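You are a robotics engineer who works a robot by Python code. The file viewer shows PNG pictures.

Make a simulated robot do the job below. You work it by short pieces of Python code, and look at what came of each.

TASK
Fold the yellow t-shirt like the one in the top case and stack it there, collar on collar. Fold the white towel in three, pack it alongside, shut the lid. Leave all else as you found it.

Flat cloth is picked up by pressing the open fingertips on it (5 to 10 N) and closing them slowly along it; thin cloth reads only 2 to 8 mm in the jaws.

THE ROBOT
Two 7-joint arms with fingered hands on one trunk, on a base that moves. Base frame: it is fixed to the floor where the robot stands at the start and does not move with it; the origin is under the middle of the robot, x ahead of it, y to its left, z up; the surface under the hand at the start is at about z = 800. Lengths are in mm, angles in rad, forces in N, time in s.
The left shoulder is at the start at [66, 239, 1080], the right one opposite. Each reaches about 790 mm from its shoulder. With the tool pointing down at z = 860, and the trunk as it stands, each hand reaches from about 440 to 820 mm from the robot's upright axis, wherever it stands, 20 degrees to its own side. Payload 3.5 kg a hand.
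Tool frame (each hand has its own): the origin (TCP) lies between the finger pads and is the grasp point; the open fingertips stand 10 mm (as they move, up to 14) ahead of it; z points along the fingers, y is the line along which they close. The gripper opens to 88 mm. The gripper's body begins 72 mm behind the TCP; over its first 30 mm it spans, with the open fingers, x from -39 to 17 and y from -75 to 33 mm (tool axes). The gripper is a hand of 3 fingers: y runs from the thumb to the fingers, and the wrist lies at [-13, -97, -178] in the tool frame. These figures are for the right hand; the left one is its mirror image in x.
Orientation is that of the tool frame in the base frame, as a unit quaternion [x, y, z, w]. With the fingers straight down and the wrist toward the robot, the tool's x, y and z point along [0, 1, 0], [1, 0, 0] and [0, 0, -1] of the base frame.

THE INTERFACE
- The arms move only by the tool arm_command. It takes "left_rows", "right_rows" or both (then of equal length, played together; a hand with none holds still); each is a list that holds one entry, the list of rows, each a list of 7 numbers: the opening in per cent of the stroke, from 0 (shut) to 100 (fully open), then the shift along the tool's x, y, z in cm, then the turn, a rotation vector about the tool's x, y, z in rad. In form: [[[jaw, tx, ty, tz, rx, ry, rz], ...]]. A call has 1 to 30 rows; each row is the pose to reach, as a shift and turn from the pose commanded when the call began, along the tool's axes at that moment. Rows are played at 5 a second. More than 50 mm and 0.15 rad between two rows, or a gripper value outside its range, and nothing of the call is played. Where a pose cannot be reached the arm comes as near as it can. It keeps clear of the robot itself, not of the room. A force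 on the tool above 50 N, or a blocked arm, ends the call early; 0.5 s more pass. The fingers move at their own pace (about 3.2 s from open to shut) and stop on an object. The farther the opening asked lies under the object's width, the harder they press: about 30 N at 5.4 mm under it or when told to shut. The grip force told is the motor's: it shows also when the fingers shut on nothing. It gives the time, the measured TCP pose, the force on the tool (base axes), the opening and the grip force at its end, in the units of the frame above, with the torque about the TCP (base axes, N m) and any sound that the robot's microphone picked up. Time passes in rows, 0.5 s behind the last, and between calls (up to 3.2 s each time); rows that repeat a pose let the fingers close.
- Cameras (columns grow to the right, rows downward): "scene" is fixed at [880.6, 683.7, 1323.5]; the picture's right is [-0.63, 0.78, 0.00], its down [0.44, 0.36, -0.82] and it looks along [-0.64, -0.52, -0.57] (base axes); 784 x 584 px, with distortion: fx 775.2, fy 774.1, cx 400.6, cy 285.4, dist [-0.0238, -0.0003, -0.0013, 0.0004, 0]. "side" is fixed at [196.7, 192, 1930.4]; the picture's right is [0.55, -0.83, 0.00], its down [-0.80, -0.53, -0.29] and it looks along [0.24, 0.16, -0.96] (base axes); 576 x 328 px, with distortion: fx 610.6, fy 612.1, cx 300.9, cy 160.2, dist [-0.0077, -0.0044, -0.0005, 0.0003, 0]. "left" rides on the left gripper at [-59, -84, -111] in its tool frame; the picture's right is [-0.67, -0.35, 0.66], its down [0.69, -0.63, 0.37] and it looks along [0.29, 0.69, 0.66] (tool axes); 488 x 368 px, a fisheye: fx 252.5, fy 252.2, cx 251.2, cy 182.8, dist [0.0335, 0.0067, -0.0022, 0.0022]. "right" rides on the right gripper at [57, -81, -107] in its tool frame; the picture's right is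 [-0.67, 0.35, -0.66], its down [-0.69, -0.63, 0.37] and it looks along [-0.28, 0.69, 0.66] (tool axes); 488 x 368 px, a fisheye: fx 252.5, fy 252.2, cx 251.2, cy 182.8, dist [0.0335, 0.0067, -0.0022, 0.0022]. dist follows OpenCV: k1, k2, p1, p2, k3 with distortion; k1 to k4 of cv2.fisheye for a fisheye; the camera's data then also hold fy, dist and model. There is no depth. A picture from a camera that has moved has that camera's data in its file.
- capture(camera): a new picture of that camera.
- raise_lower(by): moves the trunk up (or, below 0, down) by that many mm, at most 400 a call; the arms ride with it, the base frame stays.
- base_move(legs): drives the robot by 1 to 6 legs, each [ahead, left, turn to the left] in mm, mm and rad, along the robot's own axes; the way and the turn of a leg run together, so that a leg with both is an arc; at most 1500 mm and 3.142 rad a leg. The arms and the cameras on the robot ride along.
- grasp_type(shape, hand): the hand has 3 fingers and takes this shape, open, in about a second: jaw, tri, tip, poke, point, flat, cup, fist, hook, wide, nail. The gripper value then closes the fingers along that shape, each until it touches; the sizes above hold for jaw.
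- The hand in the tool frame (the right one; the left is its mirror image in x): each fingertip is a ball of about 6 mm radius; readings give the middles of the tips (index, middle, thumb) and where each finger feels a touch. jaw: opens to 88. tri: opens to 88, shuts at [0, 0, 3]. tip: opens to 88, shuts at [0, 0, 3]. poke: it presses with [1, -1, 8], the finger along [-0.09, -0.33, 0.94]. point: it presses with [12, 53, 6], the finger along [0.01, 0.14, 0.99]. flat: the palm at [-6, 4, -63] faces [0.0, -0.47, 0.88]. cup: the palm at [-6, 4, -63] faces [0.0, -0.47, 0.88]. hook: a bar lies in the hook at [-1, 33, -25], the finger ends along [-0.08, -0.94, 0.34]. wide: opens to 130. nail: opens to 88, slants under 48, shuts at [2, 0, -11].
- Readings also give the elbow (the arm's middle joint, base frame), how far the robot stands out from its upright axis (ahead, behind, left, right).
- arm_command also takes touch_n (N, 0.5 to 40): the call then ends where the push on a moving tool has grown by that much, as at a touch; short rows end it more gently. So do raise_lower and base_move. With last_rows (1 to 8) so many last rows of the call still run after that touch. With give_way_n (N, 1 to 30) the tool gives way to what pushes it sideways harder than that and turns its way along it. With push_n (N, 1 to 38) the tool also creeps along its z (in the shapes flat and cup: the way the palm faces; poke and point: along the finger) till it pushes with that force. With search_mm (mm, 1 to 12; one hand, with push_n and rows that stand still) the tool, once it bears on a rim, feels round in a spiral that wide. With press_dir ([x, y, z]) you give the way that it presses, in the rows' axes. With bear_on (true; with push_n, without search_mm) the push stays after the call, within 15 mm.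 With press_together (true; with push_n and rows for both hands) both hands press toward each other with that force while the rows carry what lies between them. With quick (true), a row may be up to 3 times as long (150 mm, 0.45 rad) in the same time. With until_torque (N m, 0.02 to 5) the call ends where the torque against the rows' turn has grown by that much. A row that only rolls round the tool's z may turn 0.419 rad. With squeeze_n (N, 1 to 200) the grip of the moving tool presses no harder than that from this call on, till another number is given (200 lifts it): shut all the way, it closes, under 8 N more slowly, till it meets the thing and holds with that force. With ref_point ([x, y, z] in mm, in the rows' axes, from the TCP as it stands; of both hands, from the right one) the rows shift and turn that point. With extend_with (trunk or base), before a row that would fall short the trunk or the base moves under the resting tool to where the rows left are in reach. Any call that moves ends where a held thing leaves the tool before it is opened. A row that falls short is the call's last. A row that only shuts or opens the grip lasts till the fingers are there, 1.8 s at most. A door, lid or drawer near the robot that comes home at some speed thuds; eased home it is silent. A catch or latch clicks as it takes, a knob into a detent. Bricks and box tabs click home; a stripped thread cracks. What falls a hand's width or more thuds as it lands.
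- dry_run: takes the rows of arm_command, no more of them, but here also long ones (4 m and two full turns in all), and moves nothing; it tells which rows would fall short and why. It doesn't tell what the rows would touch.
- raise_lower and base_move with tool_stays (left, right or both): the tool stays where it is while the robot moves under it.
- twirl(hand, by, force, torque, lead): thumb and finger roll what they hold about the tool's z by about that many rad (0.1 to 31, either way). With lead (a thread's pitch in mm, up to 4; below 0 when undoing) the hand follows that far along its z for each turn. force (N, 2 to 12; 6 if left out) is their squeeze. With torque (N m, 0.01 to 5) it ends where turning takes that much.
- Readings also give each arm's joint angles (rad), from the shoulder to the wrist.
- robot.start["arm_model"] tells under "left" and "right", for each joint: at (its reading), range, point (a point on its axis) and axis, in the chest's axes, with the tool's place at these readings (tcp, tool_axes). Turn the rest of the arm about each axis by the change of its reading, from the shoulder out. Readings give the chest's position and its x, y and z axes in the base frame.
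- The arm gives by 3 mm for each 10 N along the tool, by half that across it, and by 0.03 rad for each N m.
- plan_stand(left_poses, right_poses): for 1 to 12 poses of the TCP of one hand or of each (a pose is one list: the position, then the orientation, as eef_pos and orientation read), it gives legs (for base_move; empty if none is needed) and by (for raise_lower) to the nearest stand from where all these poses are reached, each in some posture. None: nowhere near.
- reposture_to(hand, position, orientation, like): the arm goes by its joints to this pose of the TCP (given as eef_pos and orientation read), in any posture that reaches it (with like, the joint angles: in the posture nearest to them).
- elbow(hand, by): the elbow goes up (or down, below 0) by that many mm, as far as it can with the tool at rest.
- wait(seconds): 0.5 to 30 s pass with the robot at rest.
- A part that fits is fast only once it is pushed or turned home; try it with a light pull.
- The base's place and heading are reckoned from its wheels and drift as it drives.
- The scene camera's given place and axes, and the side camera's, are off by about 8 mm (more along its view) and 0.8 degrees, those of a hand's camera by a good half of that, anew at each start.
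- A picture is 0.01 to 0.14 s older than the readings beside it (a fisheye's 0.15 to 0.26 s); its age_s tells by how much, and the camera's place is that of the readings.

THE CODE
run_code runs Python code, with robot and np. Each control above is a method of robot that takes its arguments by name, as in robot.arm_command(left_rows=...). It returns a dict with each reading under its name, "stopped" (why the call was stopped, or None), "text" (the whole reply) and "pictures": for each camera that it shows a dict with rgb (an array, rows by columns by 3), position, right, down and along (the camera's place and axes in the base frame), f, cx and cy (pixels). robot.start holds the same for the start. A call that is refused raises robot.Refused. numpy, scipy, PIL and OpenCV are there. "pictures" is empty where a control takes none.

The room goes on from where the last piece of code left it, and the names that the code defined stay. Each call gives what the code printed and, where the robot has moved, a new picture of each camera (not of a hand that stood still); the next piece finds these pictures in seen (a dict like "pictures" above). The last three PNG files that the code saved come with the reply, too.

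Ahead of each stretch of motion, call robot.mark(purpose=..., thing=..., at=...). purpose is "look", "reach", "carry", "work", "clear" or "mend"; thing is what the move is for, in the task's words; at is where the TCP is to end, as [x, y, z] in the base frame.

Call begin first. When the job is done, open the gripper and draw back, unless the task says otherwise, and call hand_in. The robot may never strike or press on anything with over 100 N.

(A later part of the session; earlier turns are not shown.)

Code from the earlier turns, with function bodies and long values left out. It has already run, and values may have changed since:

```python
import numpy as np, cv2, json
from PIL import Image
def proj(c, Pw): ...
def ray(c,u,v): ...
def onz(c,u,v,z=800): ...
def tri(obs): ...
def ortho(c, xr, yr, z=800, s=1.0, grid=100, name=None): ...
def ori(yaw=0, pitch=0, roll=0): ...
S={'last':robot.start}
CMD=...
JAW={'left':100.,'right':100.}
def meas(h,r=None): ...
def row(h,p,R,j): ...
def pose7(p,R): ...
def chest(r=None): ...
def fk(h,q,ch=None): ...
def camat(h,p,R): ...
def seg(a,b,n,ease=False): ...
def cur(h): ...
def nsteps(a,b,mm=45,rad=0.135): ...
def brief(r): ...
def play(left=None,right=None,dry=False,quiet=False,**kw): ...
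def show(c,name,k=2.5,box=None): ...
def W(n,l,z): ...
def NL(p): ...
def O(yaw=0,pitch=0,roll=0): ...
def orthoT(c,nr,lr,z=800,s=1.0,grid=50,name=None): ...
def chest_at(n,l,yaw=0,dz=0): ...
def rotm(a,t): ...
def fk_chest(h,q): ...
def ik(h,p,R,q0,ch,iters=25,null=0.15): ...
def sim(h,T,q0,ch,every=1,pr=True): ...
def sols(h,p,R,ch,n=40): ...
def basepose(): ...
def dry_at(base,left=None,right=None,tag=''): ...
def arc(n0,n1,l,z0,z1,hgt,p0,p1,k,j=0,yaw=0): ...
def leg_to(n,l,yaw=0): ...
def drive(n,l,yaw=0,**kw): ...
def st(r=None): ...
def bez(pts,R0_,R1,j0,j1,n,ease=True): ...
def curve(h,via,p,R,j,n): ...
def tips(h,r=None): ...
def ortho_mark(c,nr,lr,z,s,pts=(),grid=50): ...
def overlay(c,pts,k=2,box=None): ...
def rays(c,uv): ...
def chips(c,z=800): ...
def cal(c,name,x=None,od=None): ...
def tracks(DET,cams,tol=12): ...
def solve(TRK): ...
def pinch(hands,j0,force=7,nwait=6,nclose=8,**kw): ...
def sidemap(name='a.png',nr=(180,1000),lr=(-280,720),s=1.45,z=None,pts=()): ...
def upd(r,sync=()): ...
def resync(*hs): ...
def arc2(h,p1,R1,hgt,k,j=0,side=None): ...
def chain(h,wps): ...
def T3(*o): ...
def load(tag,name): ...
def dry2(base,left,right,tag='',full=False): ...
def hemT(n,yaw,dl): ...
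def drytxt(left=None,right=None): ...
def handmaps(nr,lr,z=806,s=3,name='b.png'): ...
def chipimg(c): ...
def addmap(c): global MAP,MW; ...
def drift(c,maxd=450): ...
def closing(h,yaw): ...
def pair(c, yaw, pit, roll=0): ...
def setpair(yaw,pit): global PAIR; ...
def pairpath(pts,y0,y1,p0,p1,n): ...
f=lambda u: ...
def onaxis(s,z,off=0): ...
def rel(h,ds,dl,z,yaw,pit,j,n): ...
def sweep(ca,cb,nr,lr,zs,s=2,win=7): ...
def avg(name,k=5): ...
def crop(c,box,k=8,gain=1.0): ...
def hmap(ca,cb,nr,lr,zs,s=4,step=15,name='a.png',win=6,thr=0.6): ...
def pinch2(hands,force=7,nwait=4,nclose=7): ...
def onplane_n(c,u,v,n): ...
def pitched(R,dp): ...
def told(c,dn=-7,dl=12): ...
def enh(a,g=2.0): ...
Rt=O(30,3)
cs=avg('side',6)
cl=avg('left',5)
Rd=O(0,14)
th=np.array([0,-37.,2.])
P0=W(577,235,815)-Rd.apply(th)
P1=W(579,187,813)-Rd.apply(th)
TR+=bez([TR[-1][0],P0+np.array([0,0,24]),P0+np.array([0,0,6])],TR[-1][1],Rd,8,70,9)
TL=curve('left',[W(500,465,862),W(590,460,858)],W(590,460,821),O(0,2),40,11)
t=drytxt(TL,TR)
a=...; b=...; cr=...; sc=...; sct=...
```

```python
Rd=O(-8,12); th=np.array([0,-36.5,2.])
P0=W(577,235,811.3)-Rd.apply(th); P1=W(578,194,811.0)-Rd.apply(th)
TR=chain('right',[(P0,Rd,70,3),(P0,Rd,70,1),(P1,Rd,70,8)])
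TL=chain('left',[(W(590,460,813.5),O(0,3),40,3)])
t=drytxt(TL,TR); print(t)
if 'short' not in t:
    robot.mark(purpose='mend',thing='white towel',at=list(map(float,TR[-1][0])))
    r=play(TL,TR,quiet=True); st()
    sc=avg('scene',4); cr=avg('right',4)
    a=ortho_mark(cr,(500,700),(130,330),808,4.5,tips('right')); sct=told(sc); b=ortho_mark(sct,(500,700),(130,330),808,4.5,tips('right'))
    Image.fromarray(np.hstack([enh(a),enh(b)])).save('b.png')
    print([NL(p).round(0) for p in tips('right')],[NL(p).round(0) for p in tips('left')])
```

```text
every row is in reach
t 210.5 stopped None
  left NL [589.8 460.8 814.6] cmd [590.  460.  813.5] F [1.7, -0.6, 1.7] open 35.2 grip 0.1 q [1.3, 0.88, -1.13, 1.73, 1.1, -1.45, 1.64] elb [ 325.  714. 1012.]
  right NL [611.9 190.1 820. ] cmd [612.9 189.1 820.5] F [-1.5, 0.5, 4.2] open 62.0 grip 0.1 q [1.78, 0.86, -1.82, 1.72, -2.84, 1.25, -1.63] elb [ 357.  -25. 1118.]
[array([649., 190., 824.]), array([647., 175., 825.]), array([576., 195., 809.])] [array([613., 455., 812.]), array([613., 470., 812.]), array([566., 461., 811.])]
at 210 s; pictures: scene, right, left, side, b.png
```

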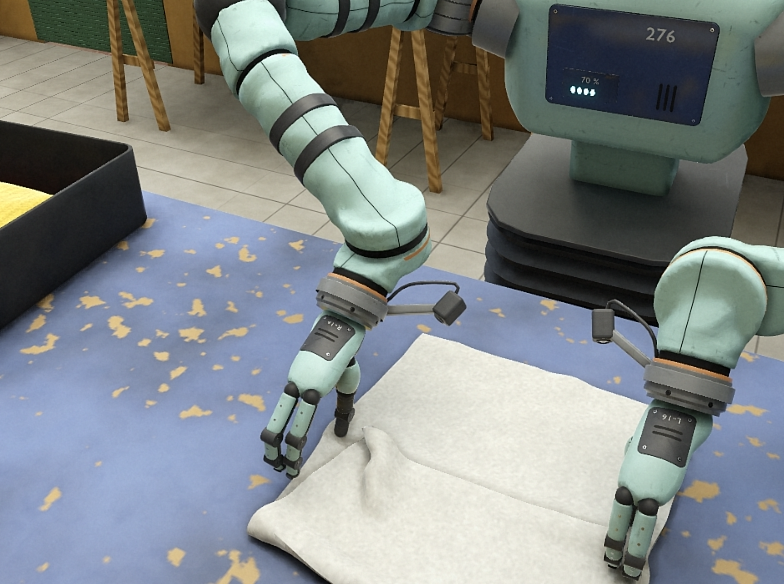

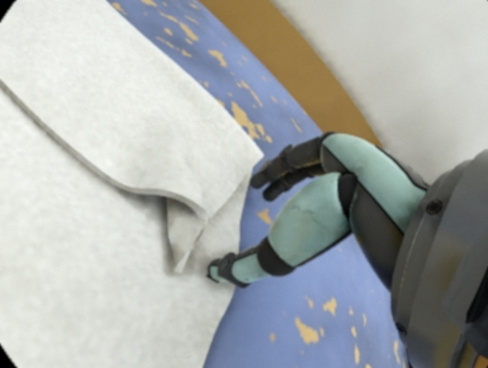

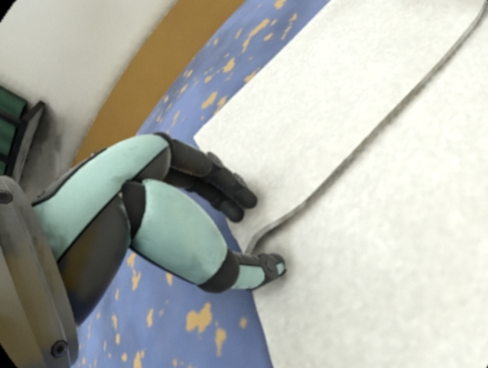

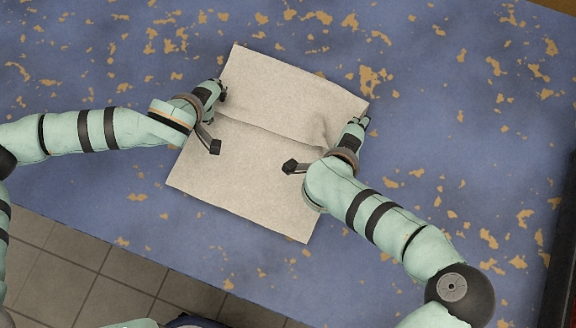

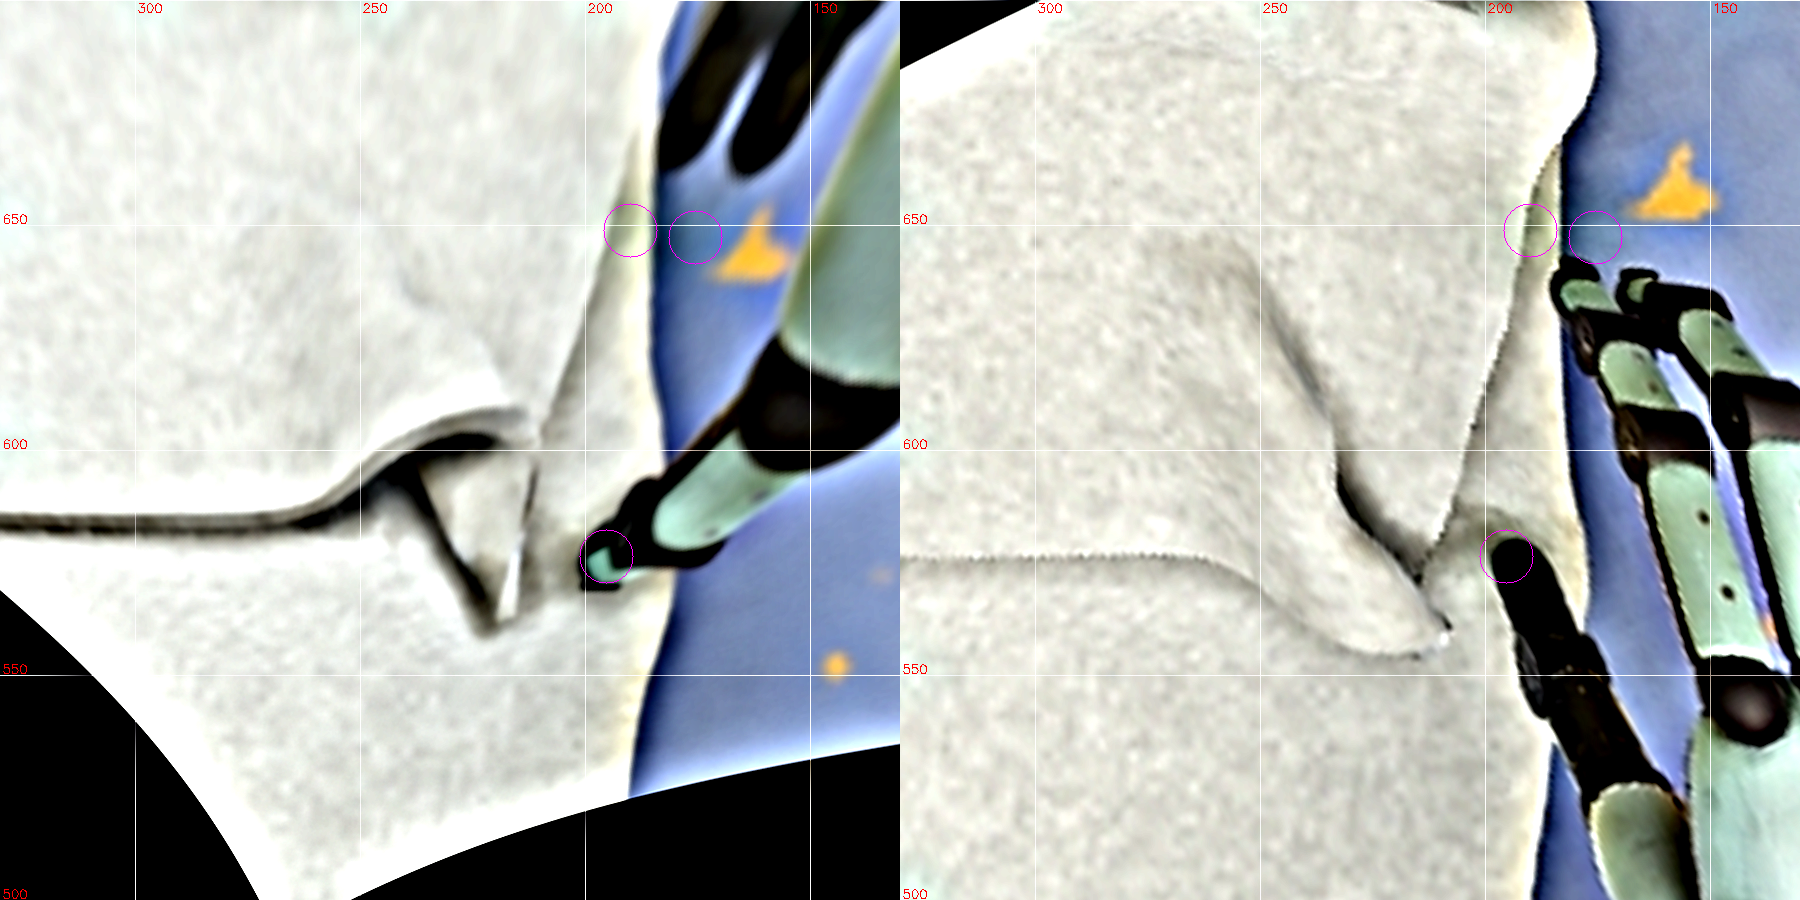

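```python
sc=avg('scene',6); cr=avg('right',6); cs=avg('side',6)
Image.fromarray(crop(sc,(280,390,450,530),7,1.5)).save('a.png')
Image.fromarray(crop(cr,(100,150,280,310),6.5,1.5)).save('b.png')
Image.fromarray(crop(cs,(280,80,390,180),10,1.5)).save('c.png')
sct=told(sc)
print(T3((sct,363,426),(cr,206,217)))
```

```text
(array([581., 223., 834.]), array([1.7, 1.7]))
at 210 s; pictures: a.png, b.png, c.png
```

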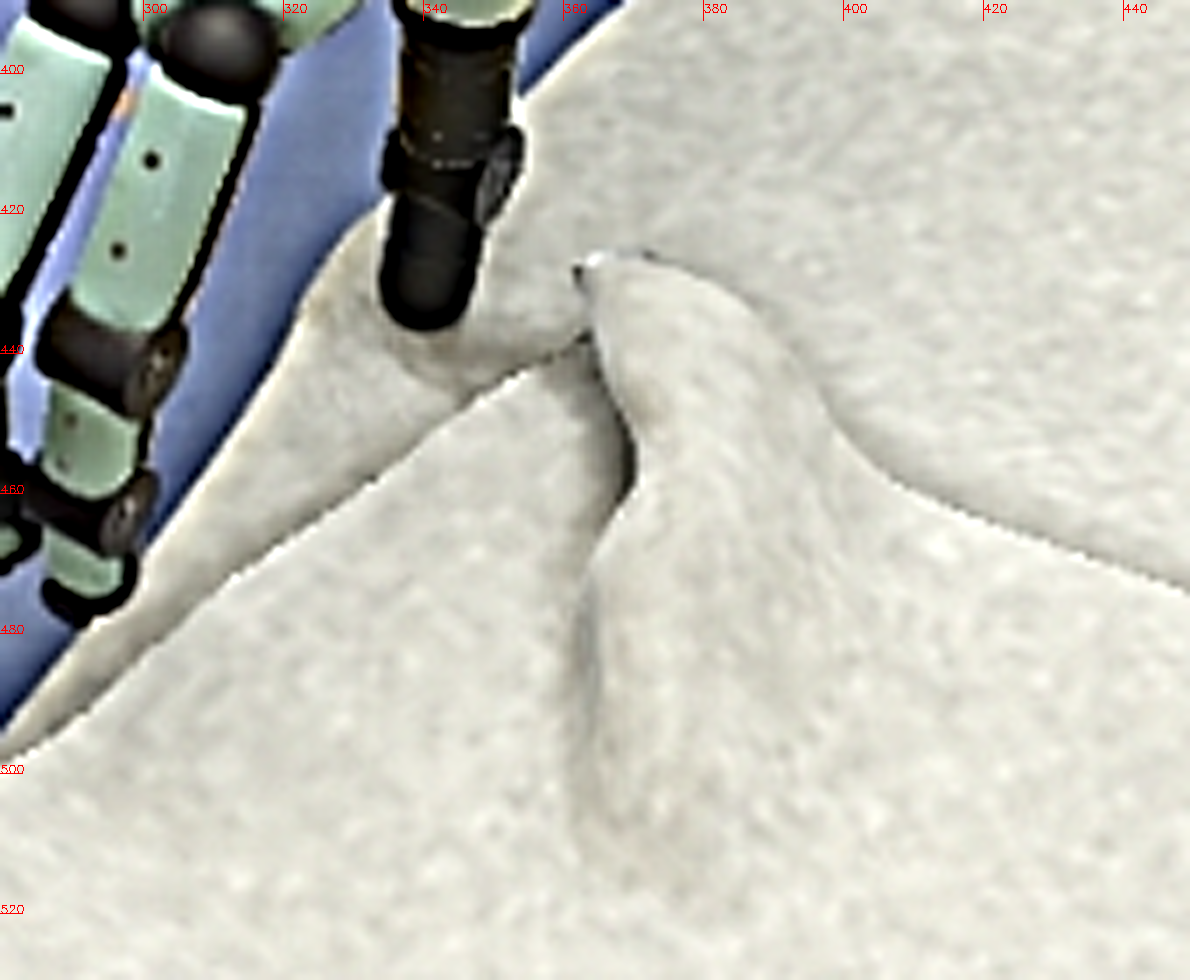

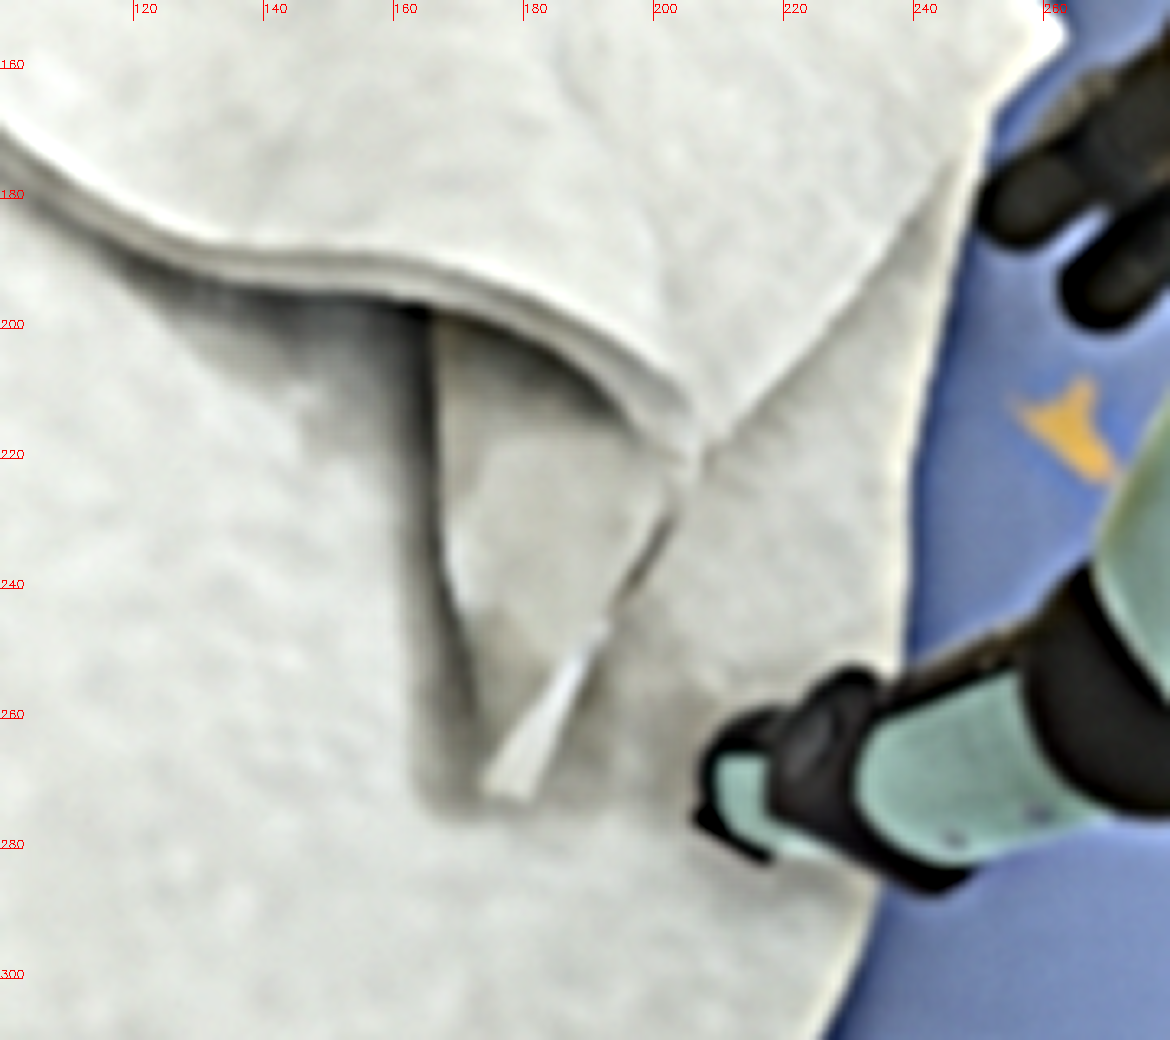

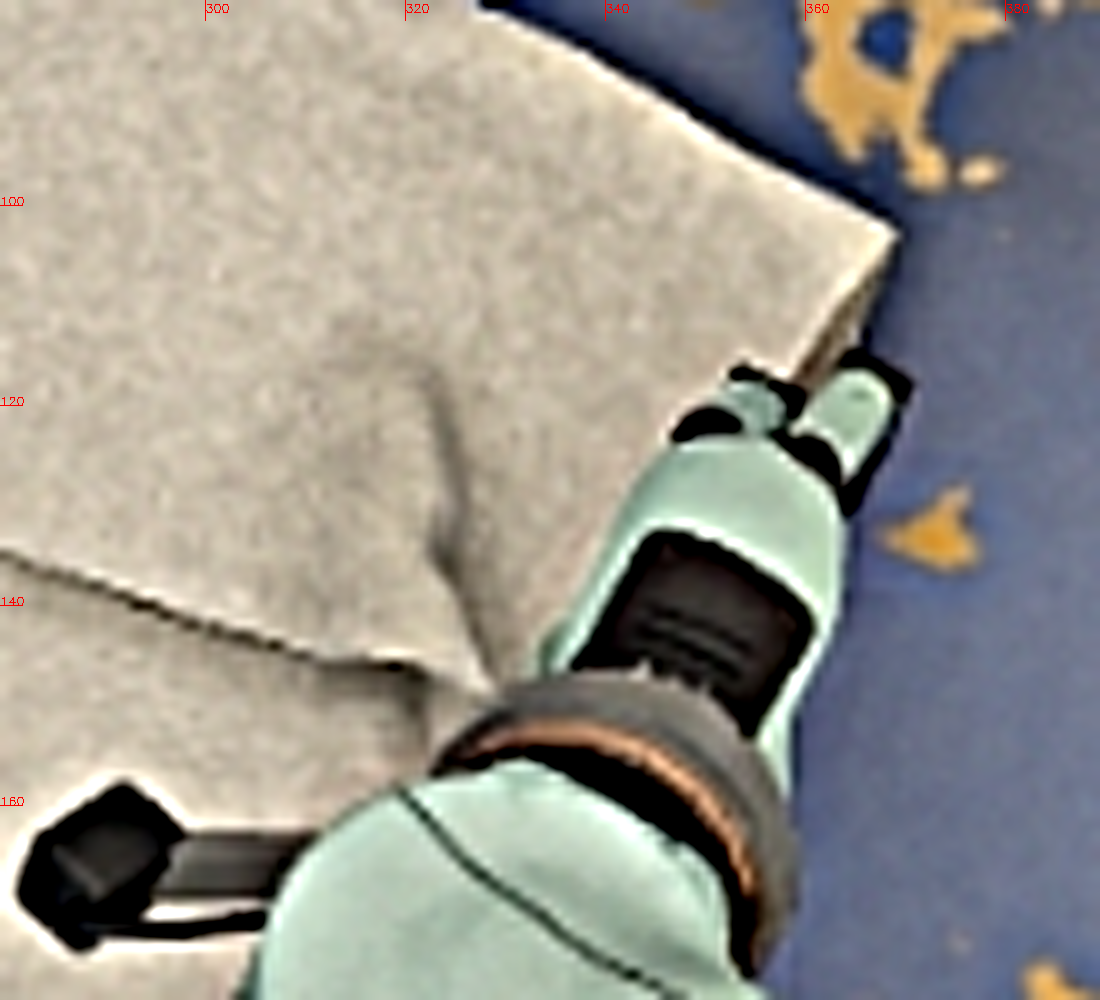

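```python
Rd=O(-8,12); T=lambda n,l,z: W(n,l,z)-Rd.apply(th)
TR=bez([CMD['right'][0],T(566,196,832),T(562,232,836),T(574,231,819)],Rd,Rd,70,70,7)
TR+=seg(TR[-1],(T(579,230,811.5),Rd,70),2)
TR+=seg(TR[-1],(T(578,184,811),Rd,70),10)
t=drytxt(None,TR); print(t)
if 'short' not in t:
    robot.mark(purpose='mend',thing='white towel',at=list(map(float,TR[-1][0])))
    r=play(None,TR,quiet=True); st()
    sc=avg('scene',4); cr=avg('right',4)
    a=ortho_mark(cr,(500,700),(130,330),808,4.5,tips('right')); sct=told(sc); b=ortho_mark(sct,(500,700),(130,330),808,4.5,tips('right'))
    Image.fromarray(np.hstack([enh(a),enh(b)])).save('b.png')
    print([NL(p).round(0) for p in tips('right')],[NL(p).round(0) for p in tips('left')])
```

```text
every row is in reach
t 214.7 stopped None
  left NL [589.6 460.5 814.5] cmd [590.  460.  813.5] F [1.6, -1.2, 1.6] open 22.8 grip 0.5 q [1.3, 0.88, -1.13, 1.73, 1.1, -1.45, 1.64] elb [ 325.  714. 1012.]
  right NL [612.1 179.5 819.8] cmd [612.9 179.1 820.5] F [-1.3, 2.3, 1.8] open 60.8 grip 0.0 q [1.78, 0.89, -1.83, 1.73, -2.84, 1.24, -1.63] elb [ 354.  -33. 1119.]
[array([649., 179., 824.]), array([647., 165., 825.]), array([577., 185., 809.])] [array([606., 455., 813.]), array([607., 469., 813.]), array([574., 460., 812.])]
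at 215 s; pictures: scene, right, left, side, b.png
```

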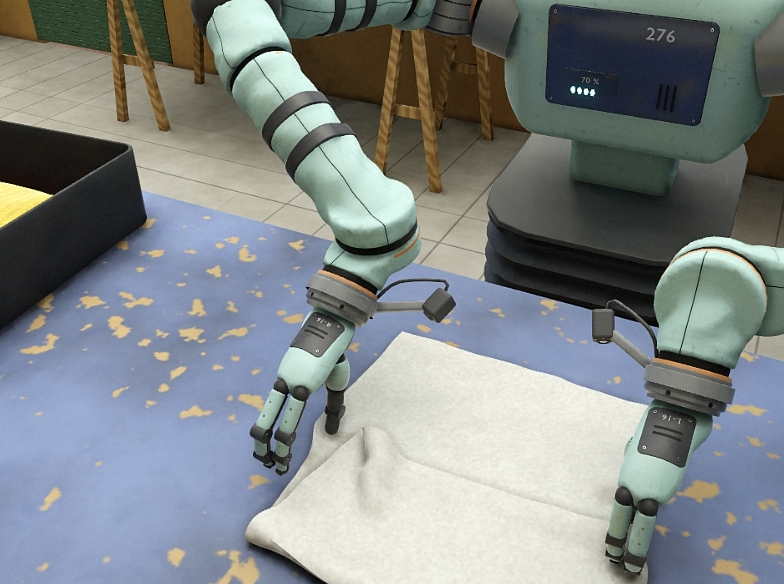

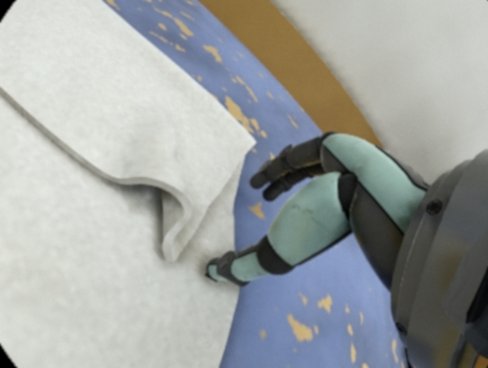

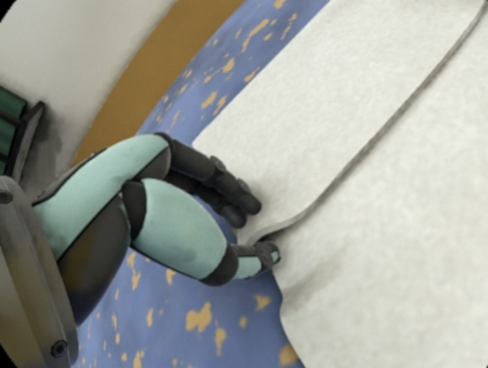

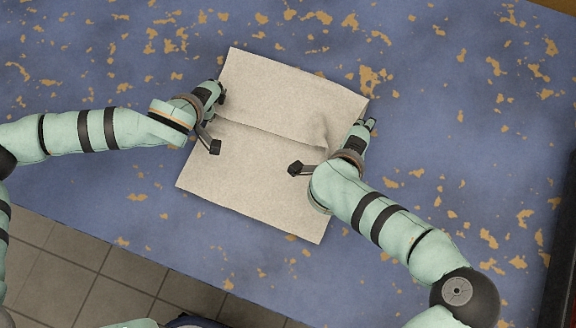

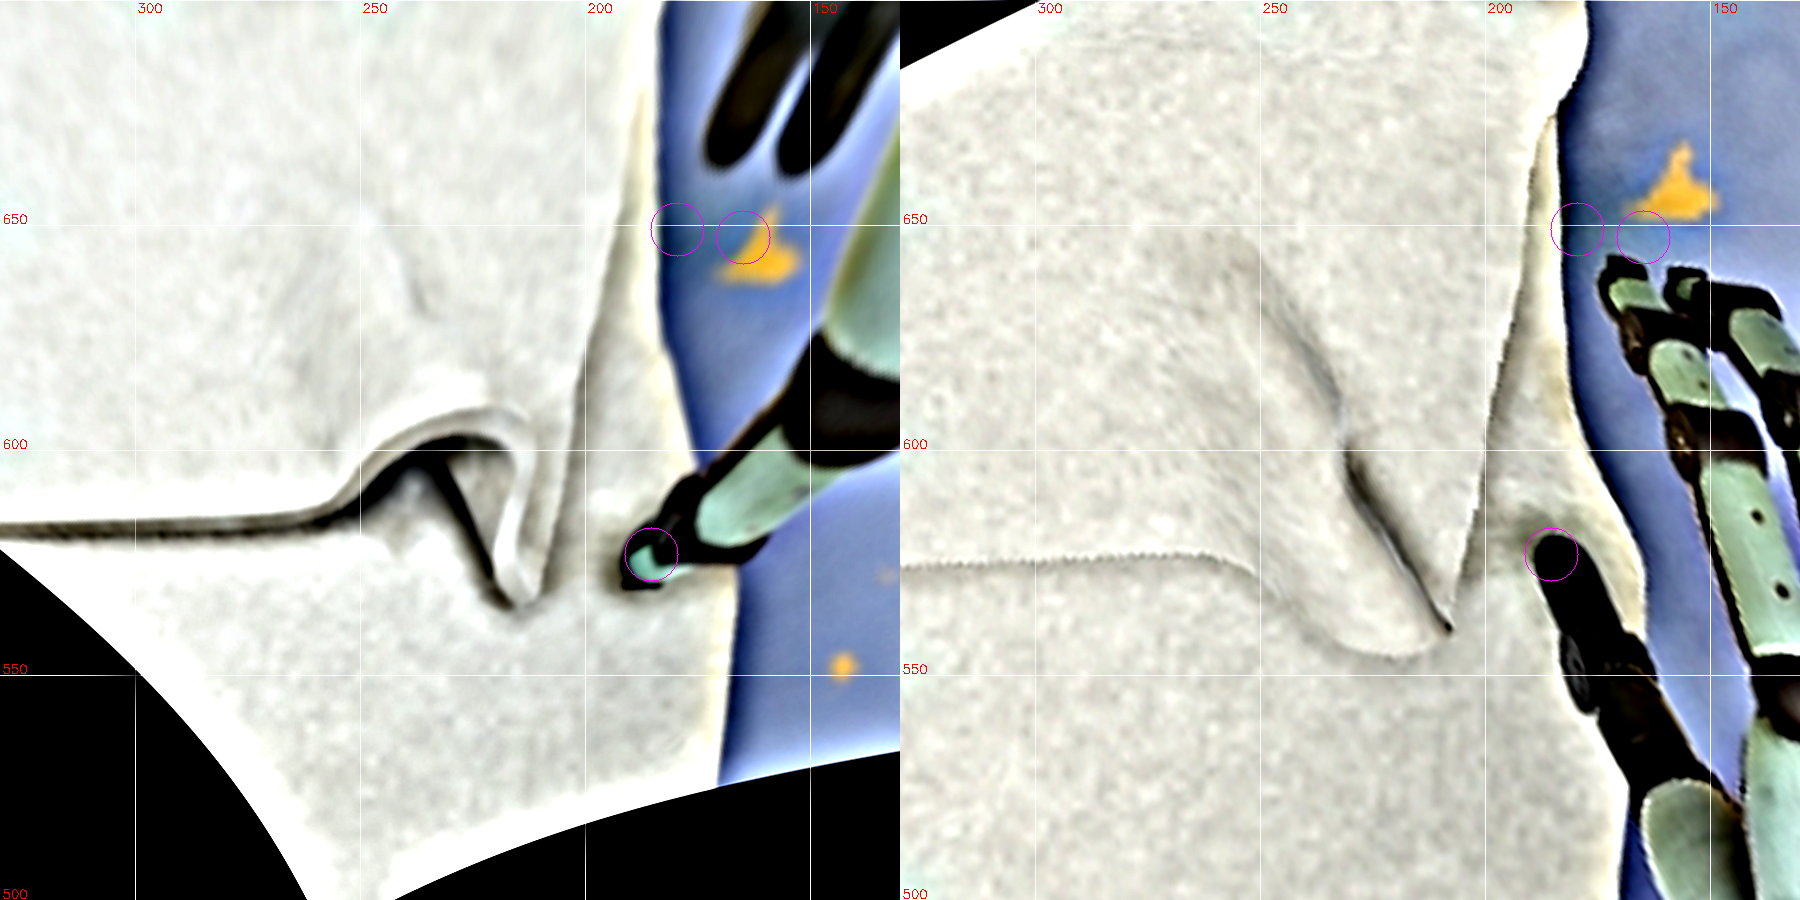

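```python
JAW['left']=26
TR=bez([CMD['right'][0],T(556,190,832),T(548,244,834),T(566,238,816)],Rd,Rd,70,70,8)
TR+=seg(TR[-1],(T(572,232,813.5),Rd,70),2)
TR+=seg(TR[-1],(T(575,186,813.5),Rd,70),8)
t=drytxt(None,TR); print(t)
if 'short' not in t:
    robot.mark(purpose='mend',thing='white towel',at=list(map(float,TR[-1][0])))
    r=play(None,TR,quiet=True); st()
    sc=avg('scene',4); cr=avg('right',4); cs=avg('side',4)
    a=ortho_mark(cr,(500,700),(130,330),808,4.5,tips('right')); sct=told(sc); b=ortho_mark(sct,(500,700),(130,330),808,4.5,tips('right'))
    Image.fromarray(np.hstack([enh(a),enh(b)])).save('b.png')
    Image.fromarray(enh(ortho_mark(cs,(360,780),(130,540),805,2.4,()),1.0)).save('a.png')
    print([NL(p).round(0) for p in tips('right')],[NL(p).round(0) for p in tips('left')])
```

```text
every row is in reach
t 218.6 stopped None
  left NL [589.8 460.7 814.5] cmd [590.  460.  813.5] F [1.4, -0.6, 1.5] open 22.8 grip 0.2 q [1.3, 0.88, -1.13, 1.73, 1.1, -1.45, 1.64] elb [ 325.  714. 1012.]
  right NL [609.  180.7 821.7] cmd [609.9 181.1 823. ] F [-1.0, -1.2, -0.5] open 61.4 grip 0.0 q [1.79, 0.89, -1.83, 1.75, -2.85, 1.25, -1.63] elb [ 353.  -32. 1121.]
[array([646., 181., 826.]), array([644., 166., 827.]), array([574., 185., 811.])] [array([606., 455., 813.]), array([607., 471., 813.]), array([574., 461., 812.])]
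at 219 s; pictures: scene, right, side, b.png, a.png
```

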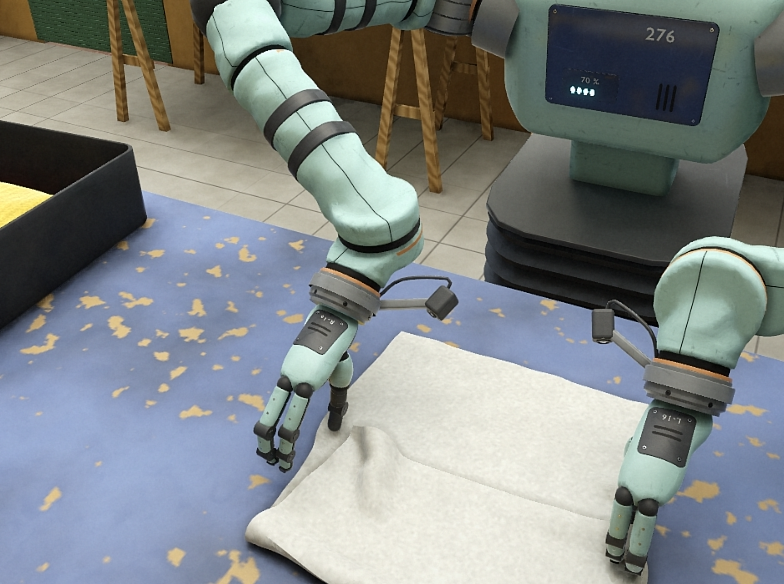

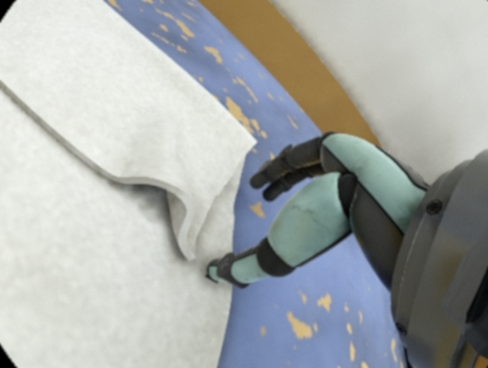

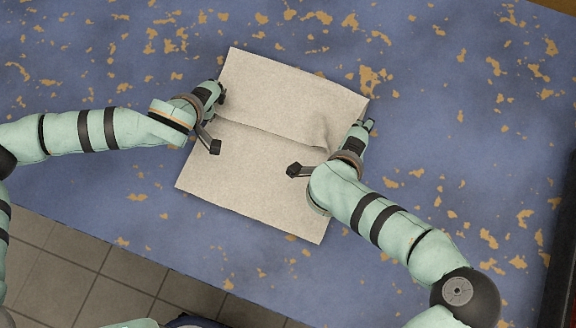

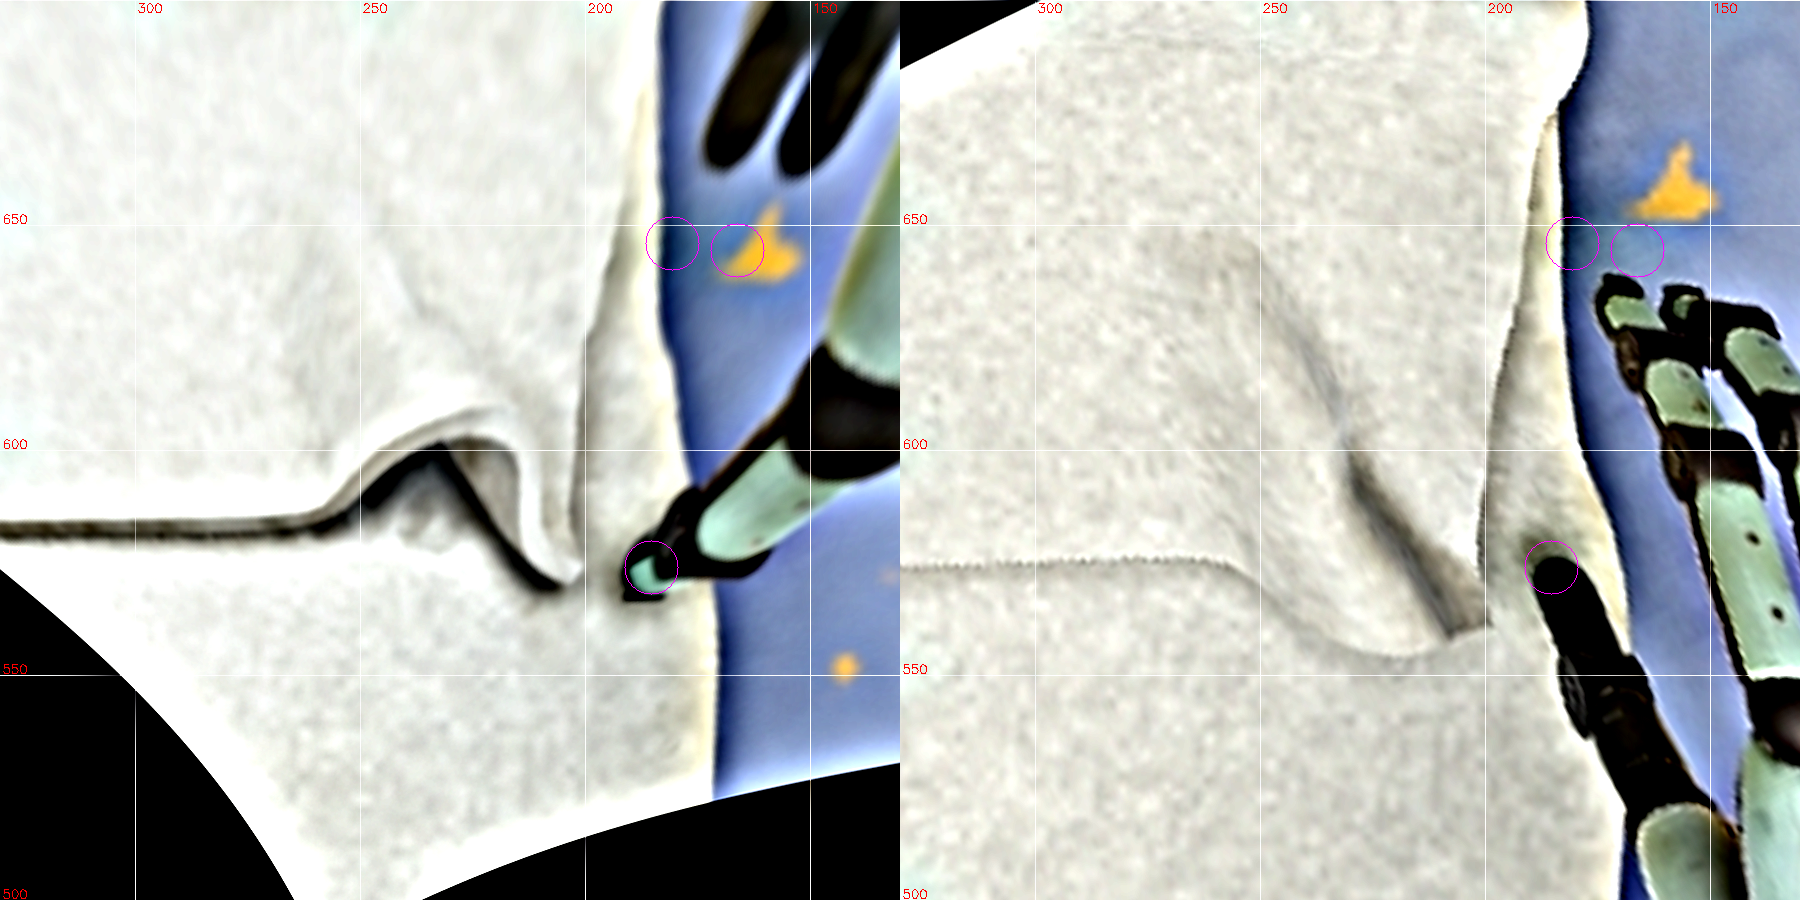

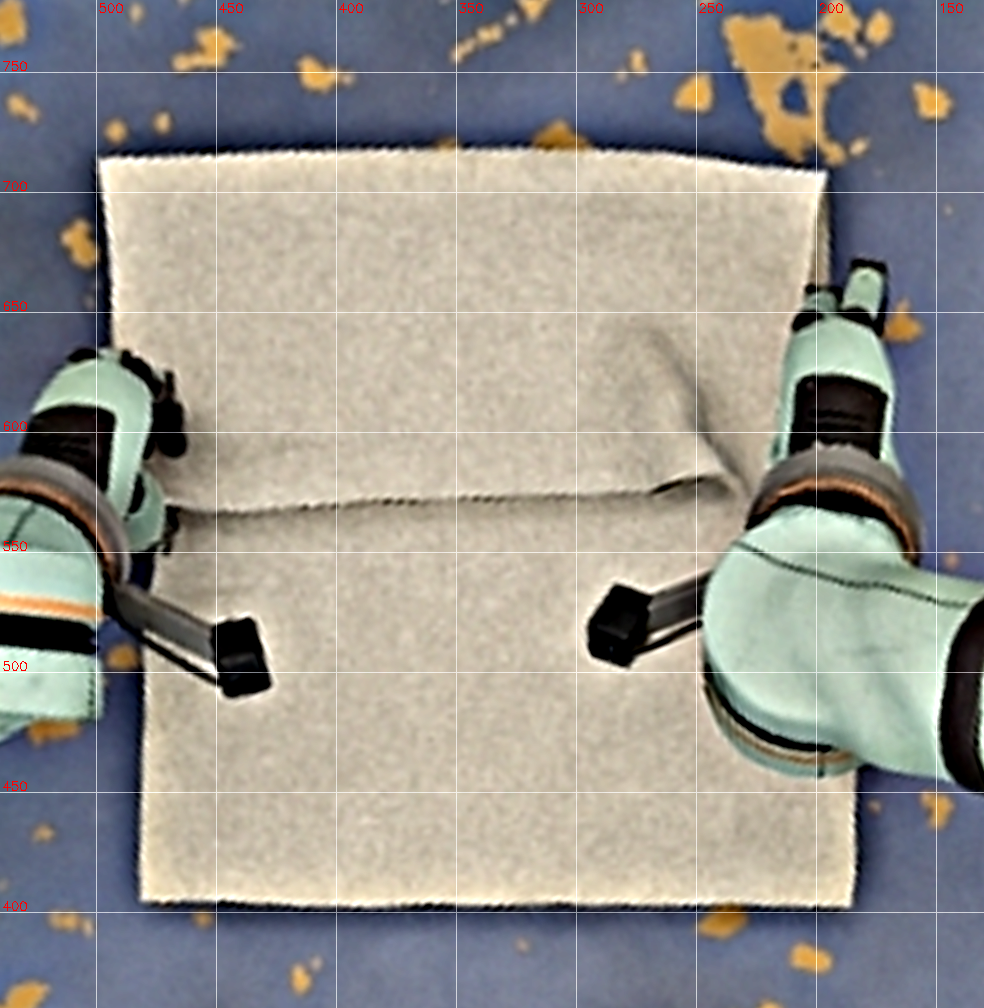

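```python
RL,RR=O(0,3),O(-4,2)
TL=curve('left',[W(590,460,860),W(440,450,875)],W(419,448,835),RL,38,12)
TR=curve('right',[W(608,180,865),W(440,190,875)],W(413,193,835),RR,38,12)
t=drytxt(TL,TR); print(t, drytxt(TL+[(W(419,448,808),RL,38)],TR+[(W(413,193,808),RR,38)]))
if 'short' not in t:
    robot.mark(purpose='reach',thing='white towel',at=list(map(float,W(413,193,811))))
    r=play(TL,TR,quiet=True); st()
    cl=avg('left',3); cr=avg('right',3); cs=avg('side',3)
    a=ortho_mark(cl,(370,520),(380,520),803,5,tips('left')); b=ortho_mark(cr,(370,520),(130,270),803,5,tips('right'))
    Image.fromarray(np.hstack([a,b])).save('b.png')
    Image.fromarray(enh(ortho_mark(cs,(360,780),(130,540),805,2.4,()),1.0)).save('a.png')
    print([NL(p).round(0) for p in tips('right')],[NL(p).round(0) for p in tips('left')])
```

```text
every row is in reach every row is in reach
t 221.5 stopped None
  left NL [419.2 450.3 835.8] cmd [419. 448. 835.] F [0.6, 0.0, -0.7] open 31.0 grip 0.1 q [1.28, 1.03, -1.22, 2.41, 1.23, -1.95, 2.27] elb [ 303.  750. 1026.]
  right NL [412.8 193.4 833.3] cmd [413. 193. 835.] F [-0.1, -1.1, -1.3] open 34.2 grip 0.1 q [2.09, 0.94, -2.11, 2.42, -2.86, 1.47, -1.29] elb [ 337.  -28. 1197.]
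[array([434., 197., 831.]), array([435., 182., 831.]), array([390., 194., 831.])] [array([441., 445., 833.]), array([442., 460., 834.]), array([397., 451., 832.])]
at 221 s; pictures: scene, right, left, side, b.png, a.png
```

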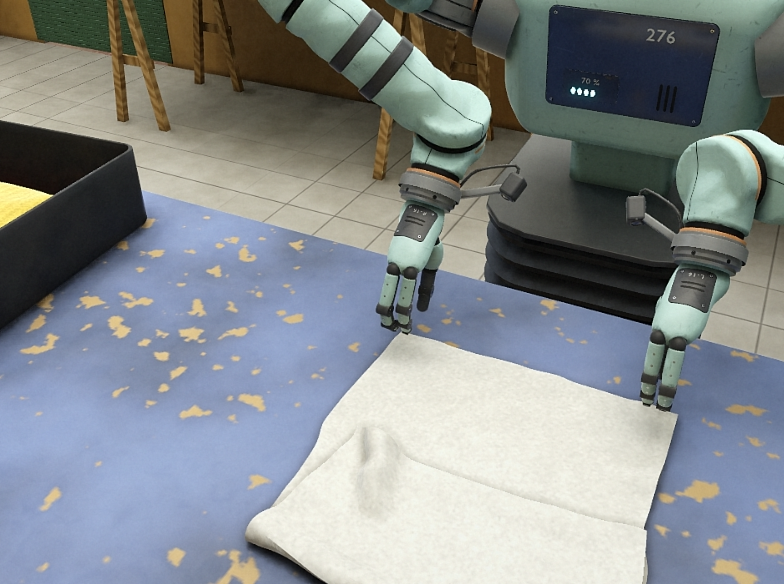

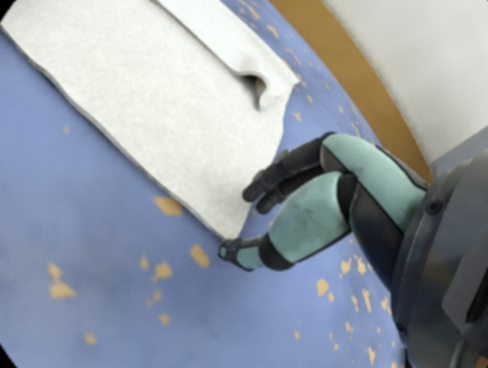

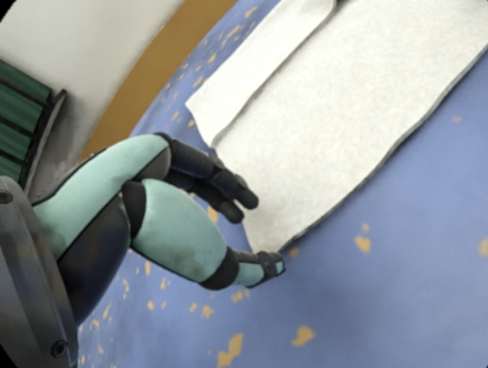

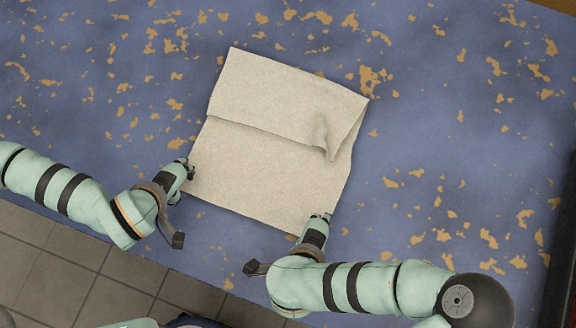

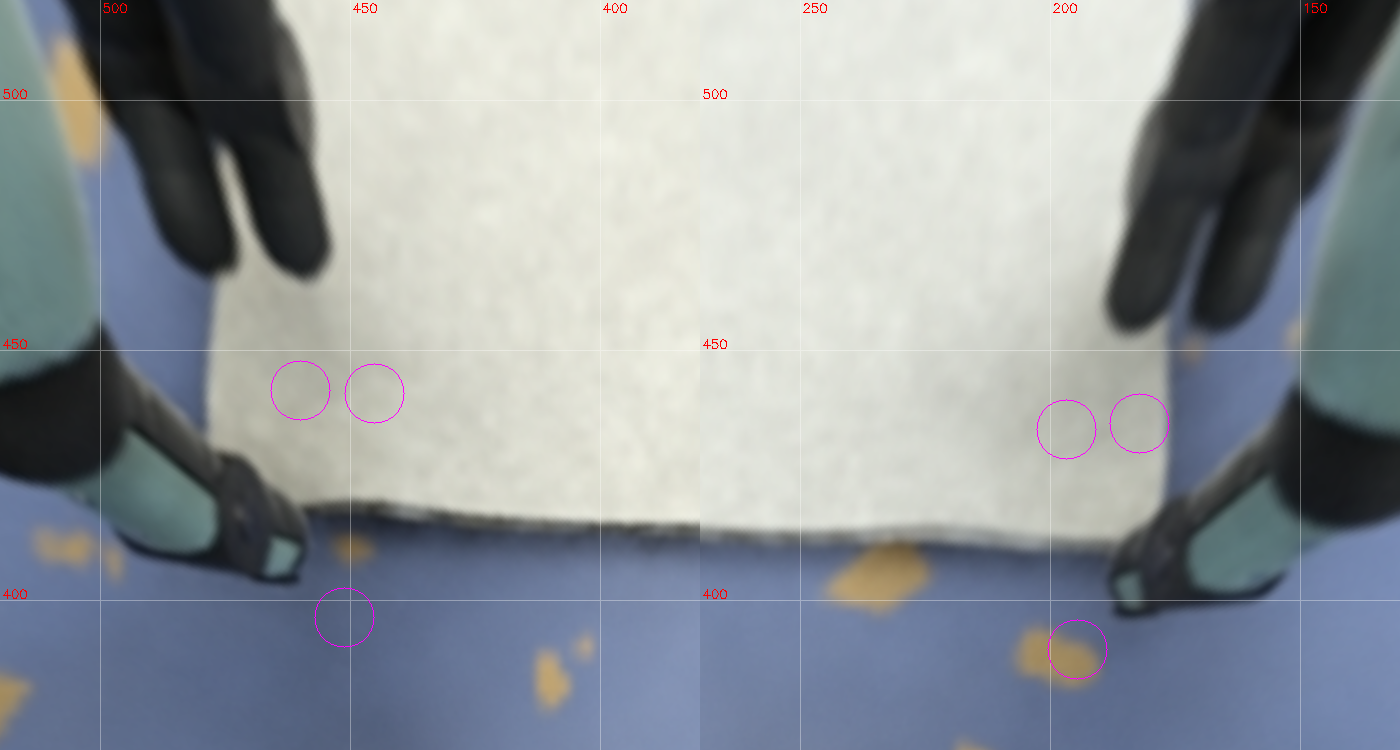

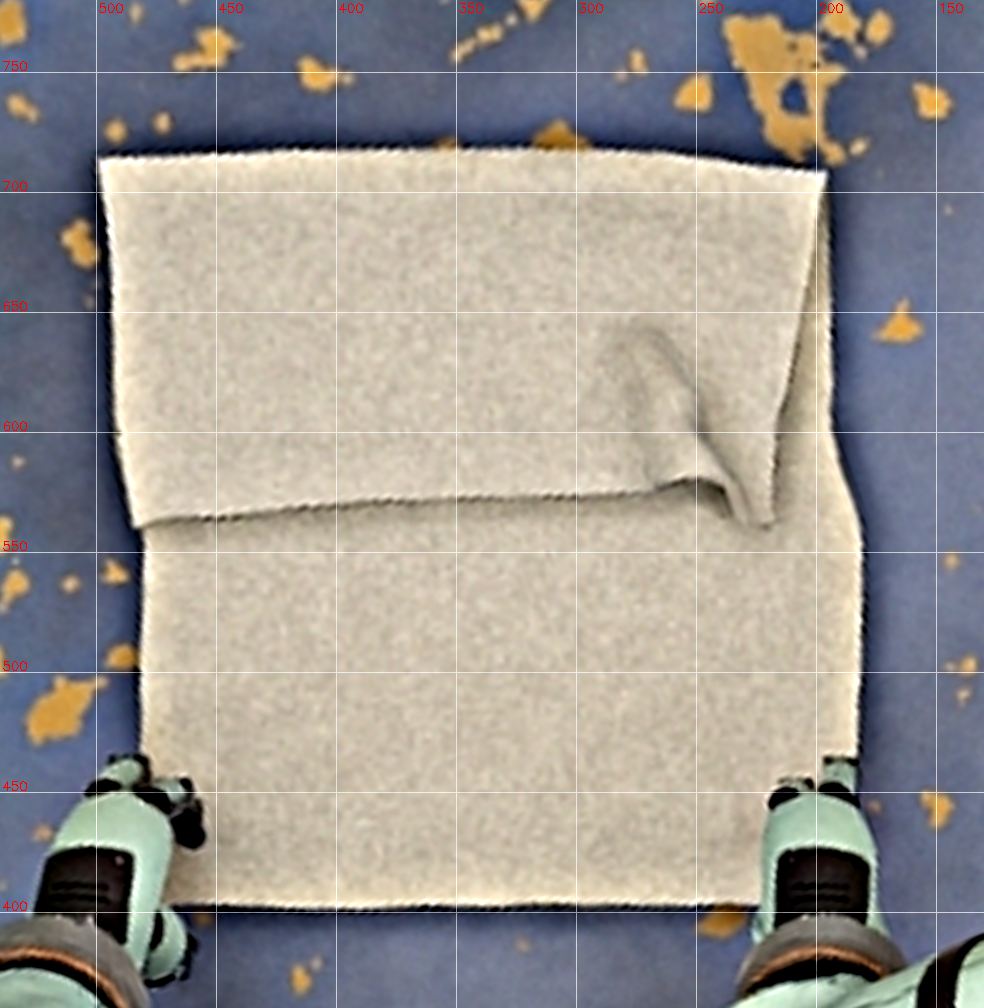

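```python
RL,RR=O(0,4),O(-9,3)
TL=chain('left',[(W(420,455,813),RL,38,4)]); TR=chain('right',[(W(414,198,814),RR,38,4)])
t=drytxt(TL+[(W(420,455,806),RL,38)],TR+[(W(414,198,806),RR,38)]); print(t)
if 'short' not in t:
    r=play(TL,TR,quiet=True); st()
    robot.mark(purpose='work',thing='white towel',at=list(map(float,W(414,198,810))))
    r=pinch2(['left','right'],force=6,nwait=3,nclose=7)
    cl=avg('left',3); cr=avg('right',3)
    Image.fromarray(np.hstack([crop(cl,(170,140,350,300),4.5,1.0),crop(cr,(140,140,320,300),4.5,1.0)])).save('b.png')
```

```text
every row is in reach
t 222.7 stopped None
  left NL [420.4 458.1 813.6] cmd [420. 455. 813.] F [0.4, -0.7, -1.0] open 31.0 grip 0.0 q [1.22, 1.04, -1.25, 2.4, 1.1, -1.89, 2.23] elb [ 294.  757. 1011.]
  right NL [413.9 198.2 812.9] cmd [414. 198. 814.] F [-0.4, -0.3, -0.2] open 34.4 grip 0.0 q [2.14, 0.78, -2.23, 2.37, -2.87, 1.46, -1.06] elb [ 351.   19. 1205.]
t 226.8 stopped stopped in row 10 (right hand): the held thing left the tool; the commanded pose is now the measured one
  left NL [420.7 457.2 811.5] cmd [420.7 457.2 811.5] F [1.1, -0.5, 0.2] open 4.2 grip 29.4 q [1.21, 1.03, -1.25, 2.39, 1.08, -1.89, 2.23] elb [ 293.  756. 1009.]
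  right NL [414.2 197.8 812. ] cmd [414.2 197.8 812. ] F [-0.6, -1.0, 6.6] open 0.0 grip 0.0 q [2.14, 0.78, -2.23, 2.37, -2.87, 1.45, -1.06] elb [ 351.   19. 1203.]
   left_mean force [0.9, -0.47, 5.33]
   right_mean force [-0.9, -0.12, 5.01]
at 227 s; pictures: scene, right, left, side, b.png
```

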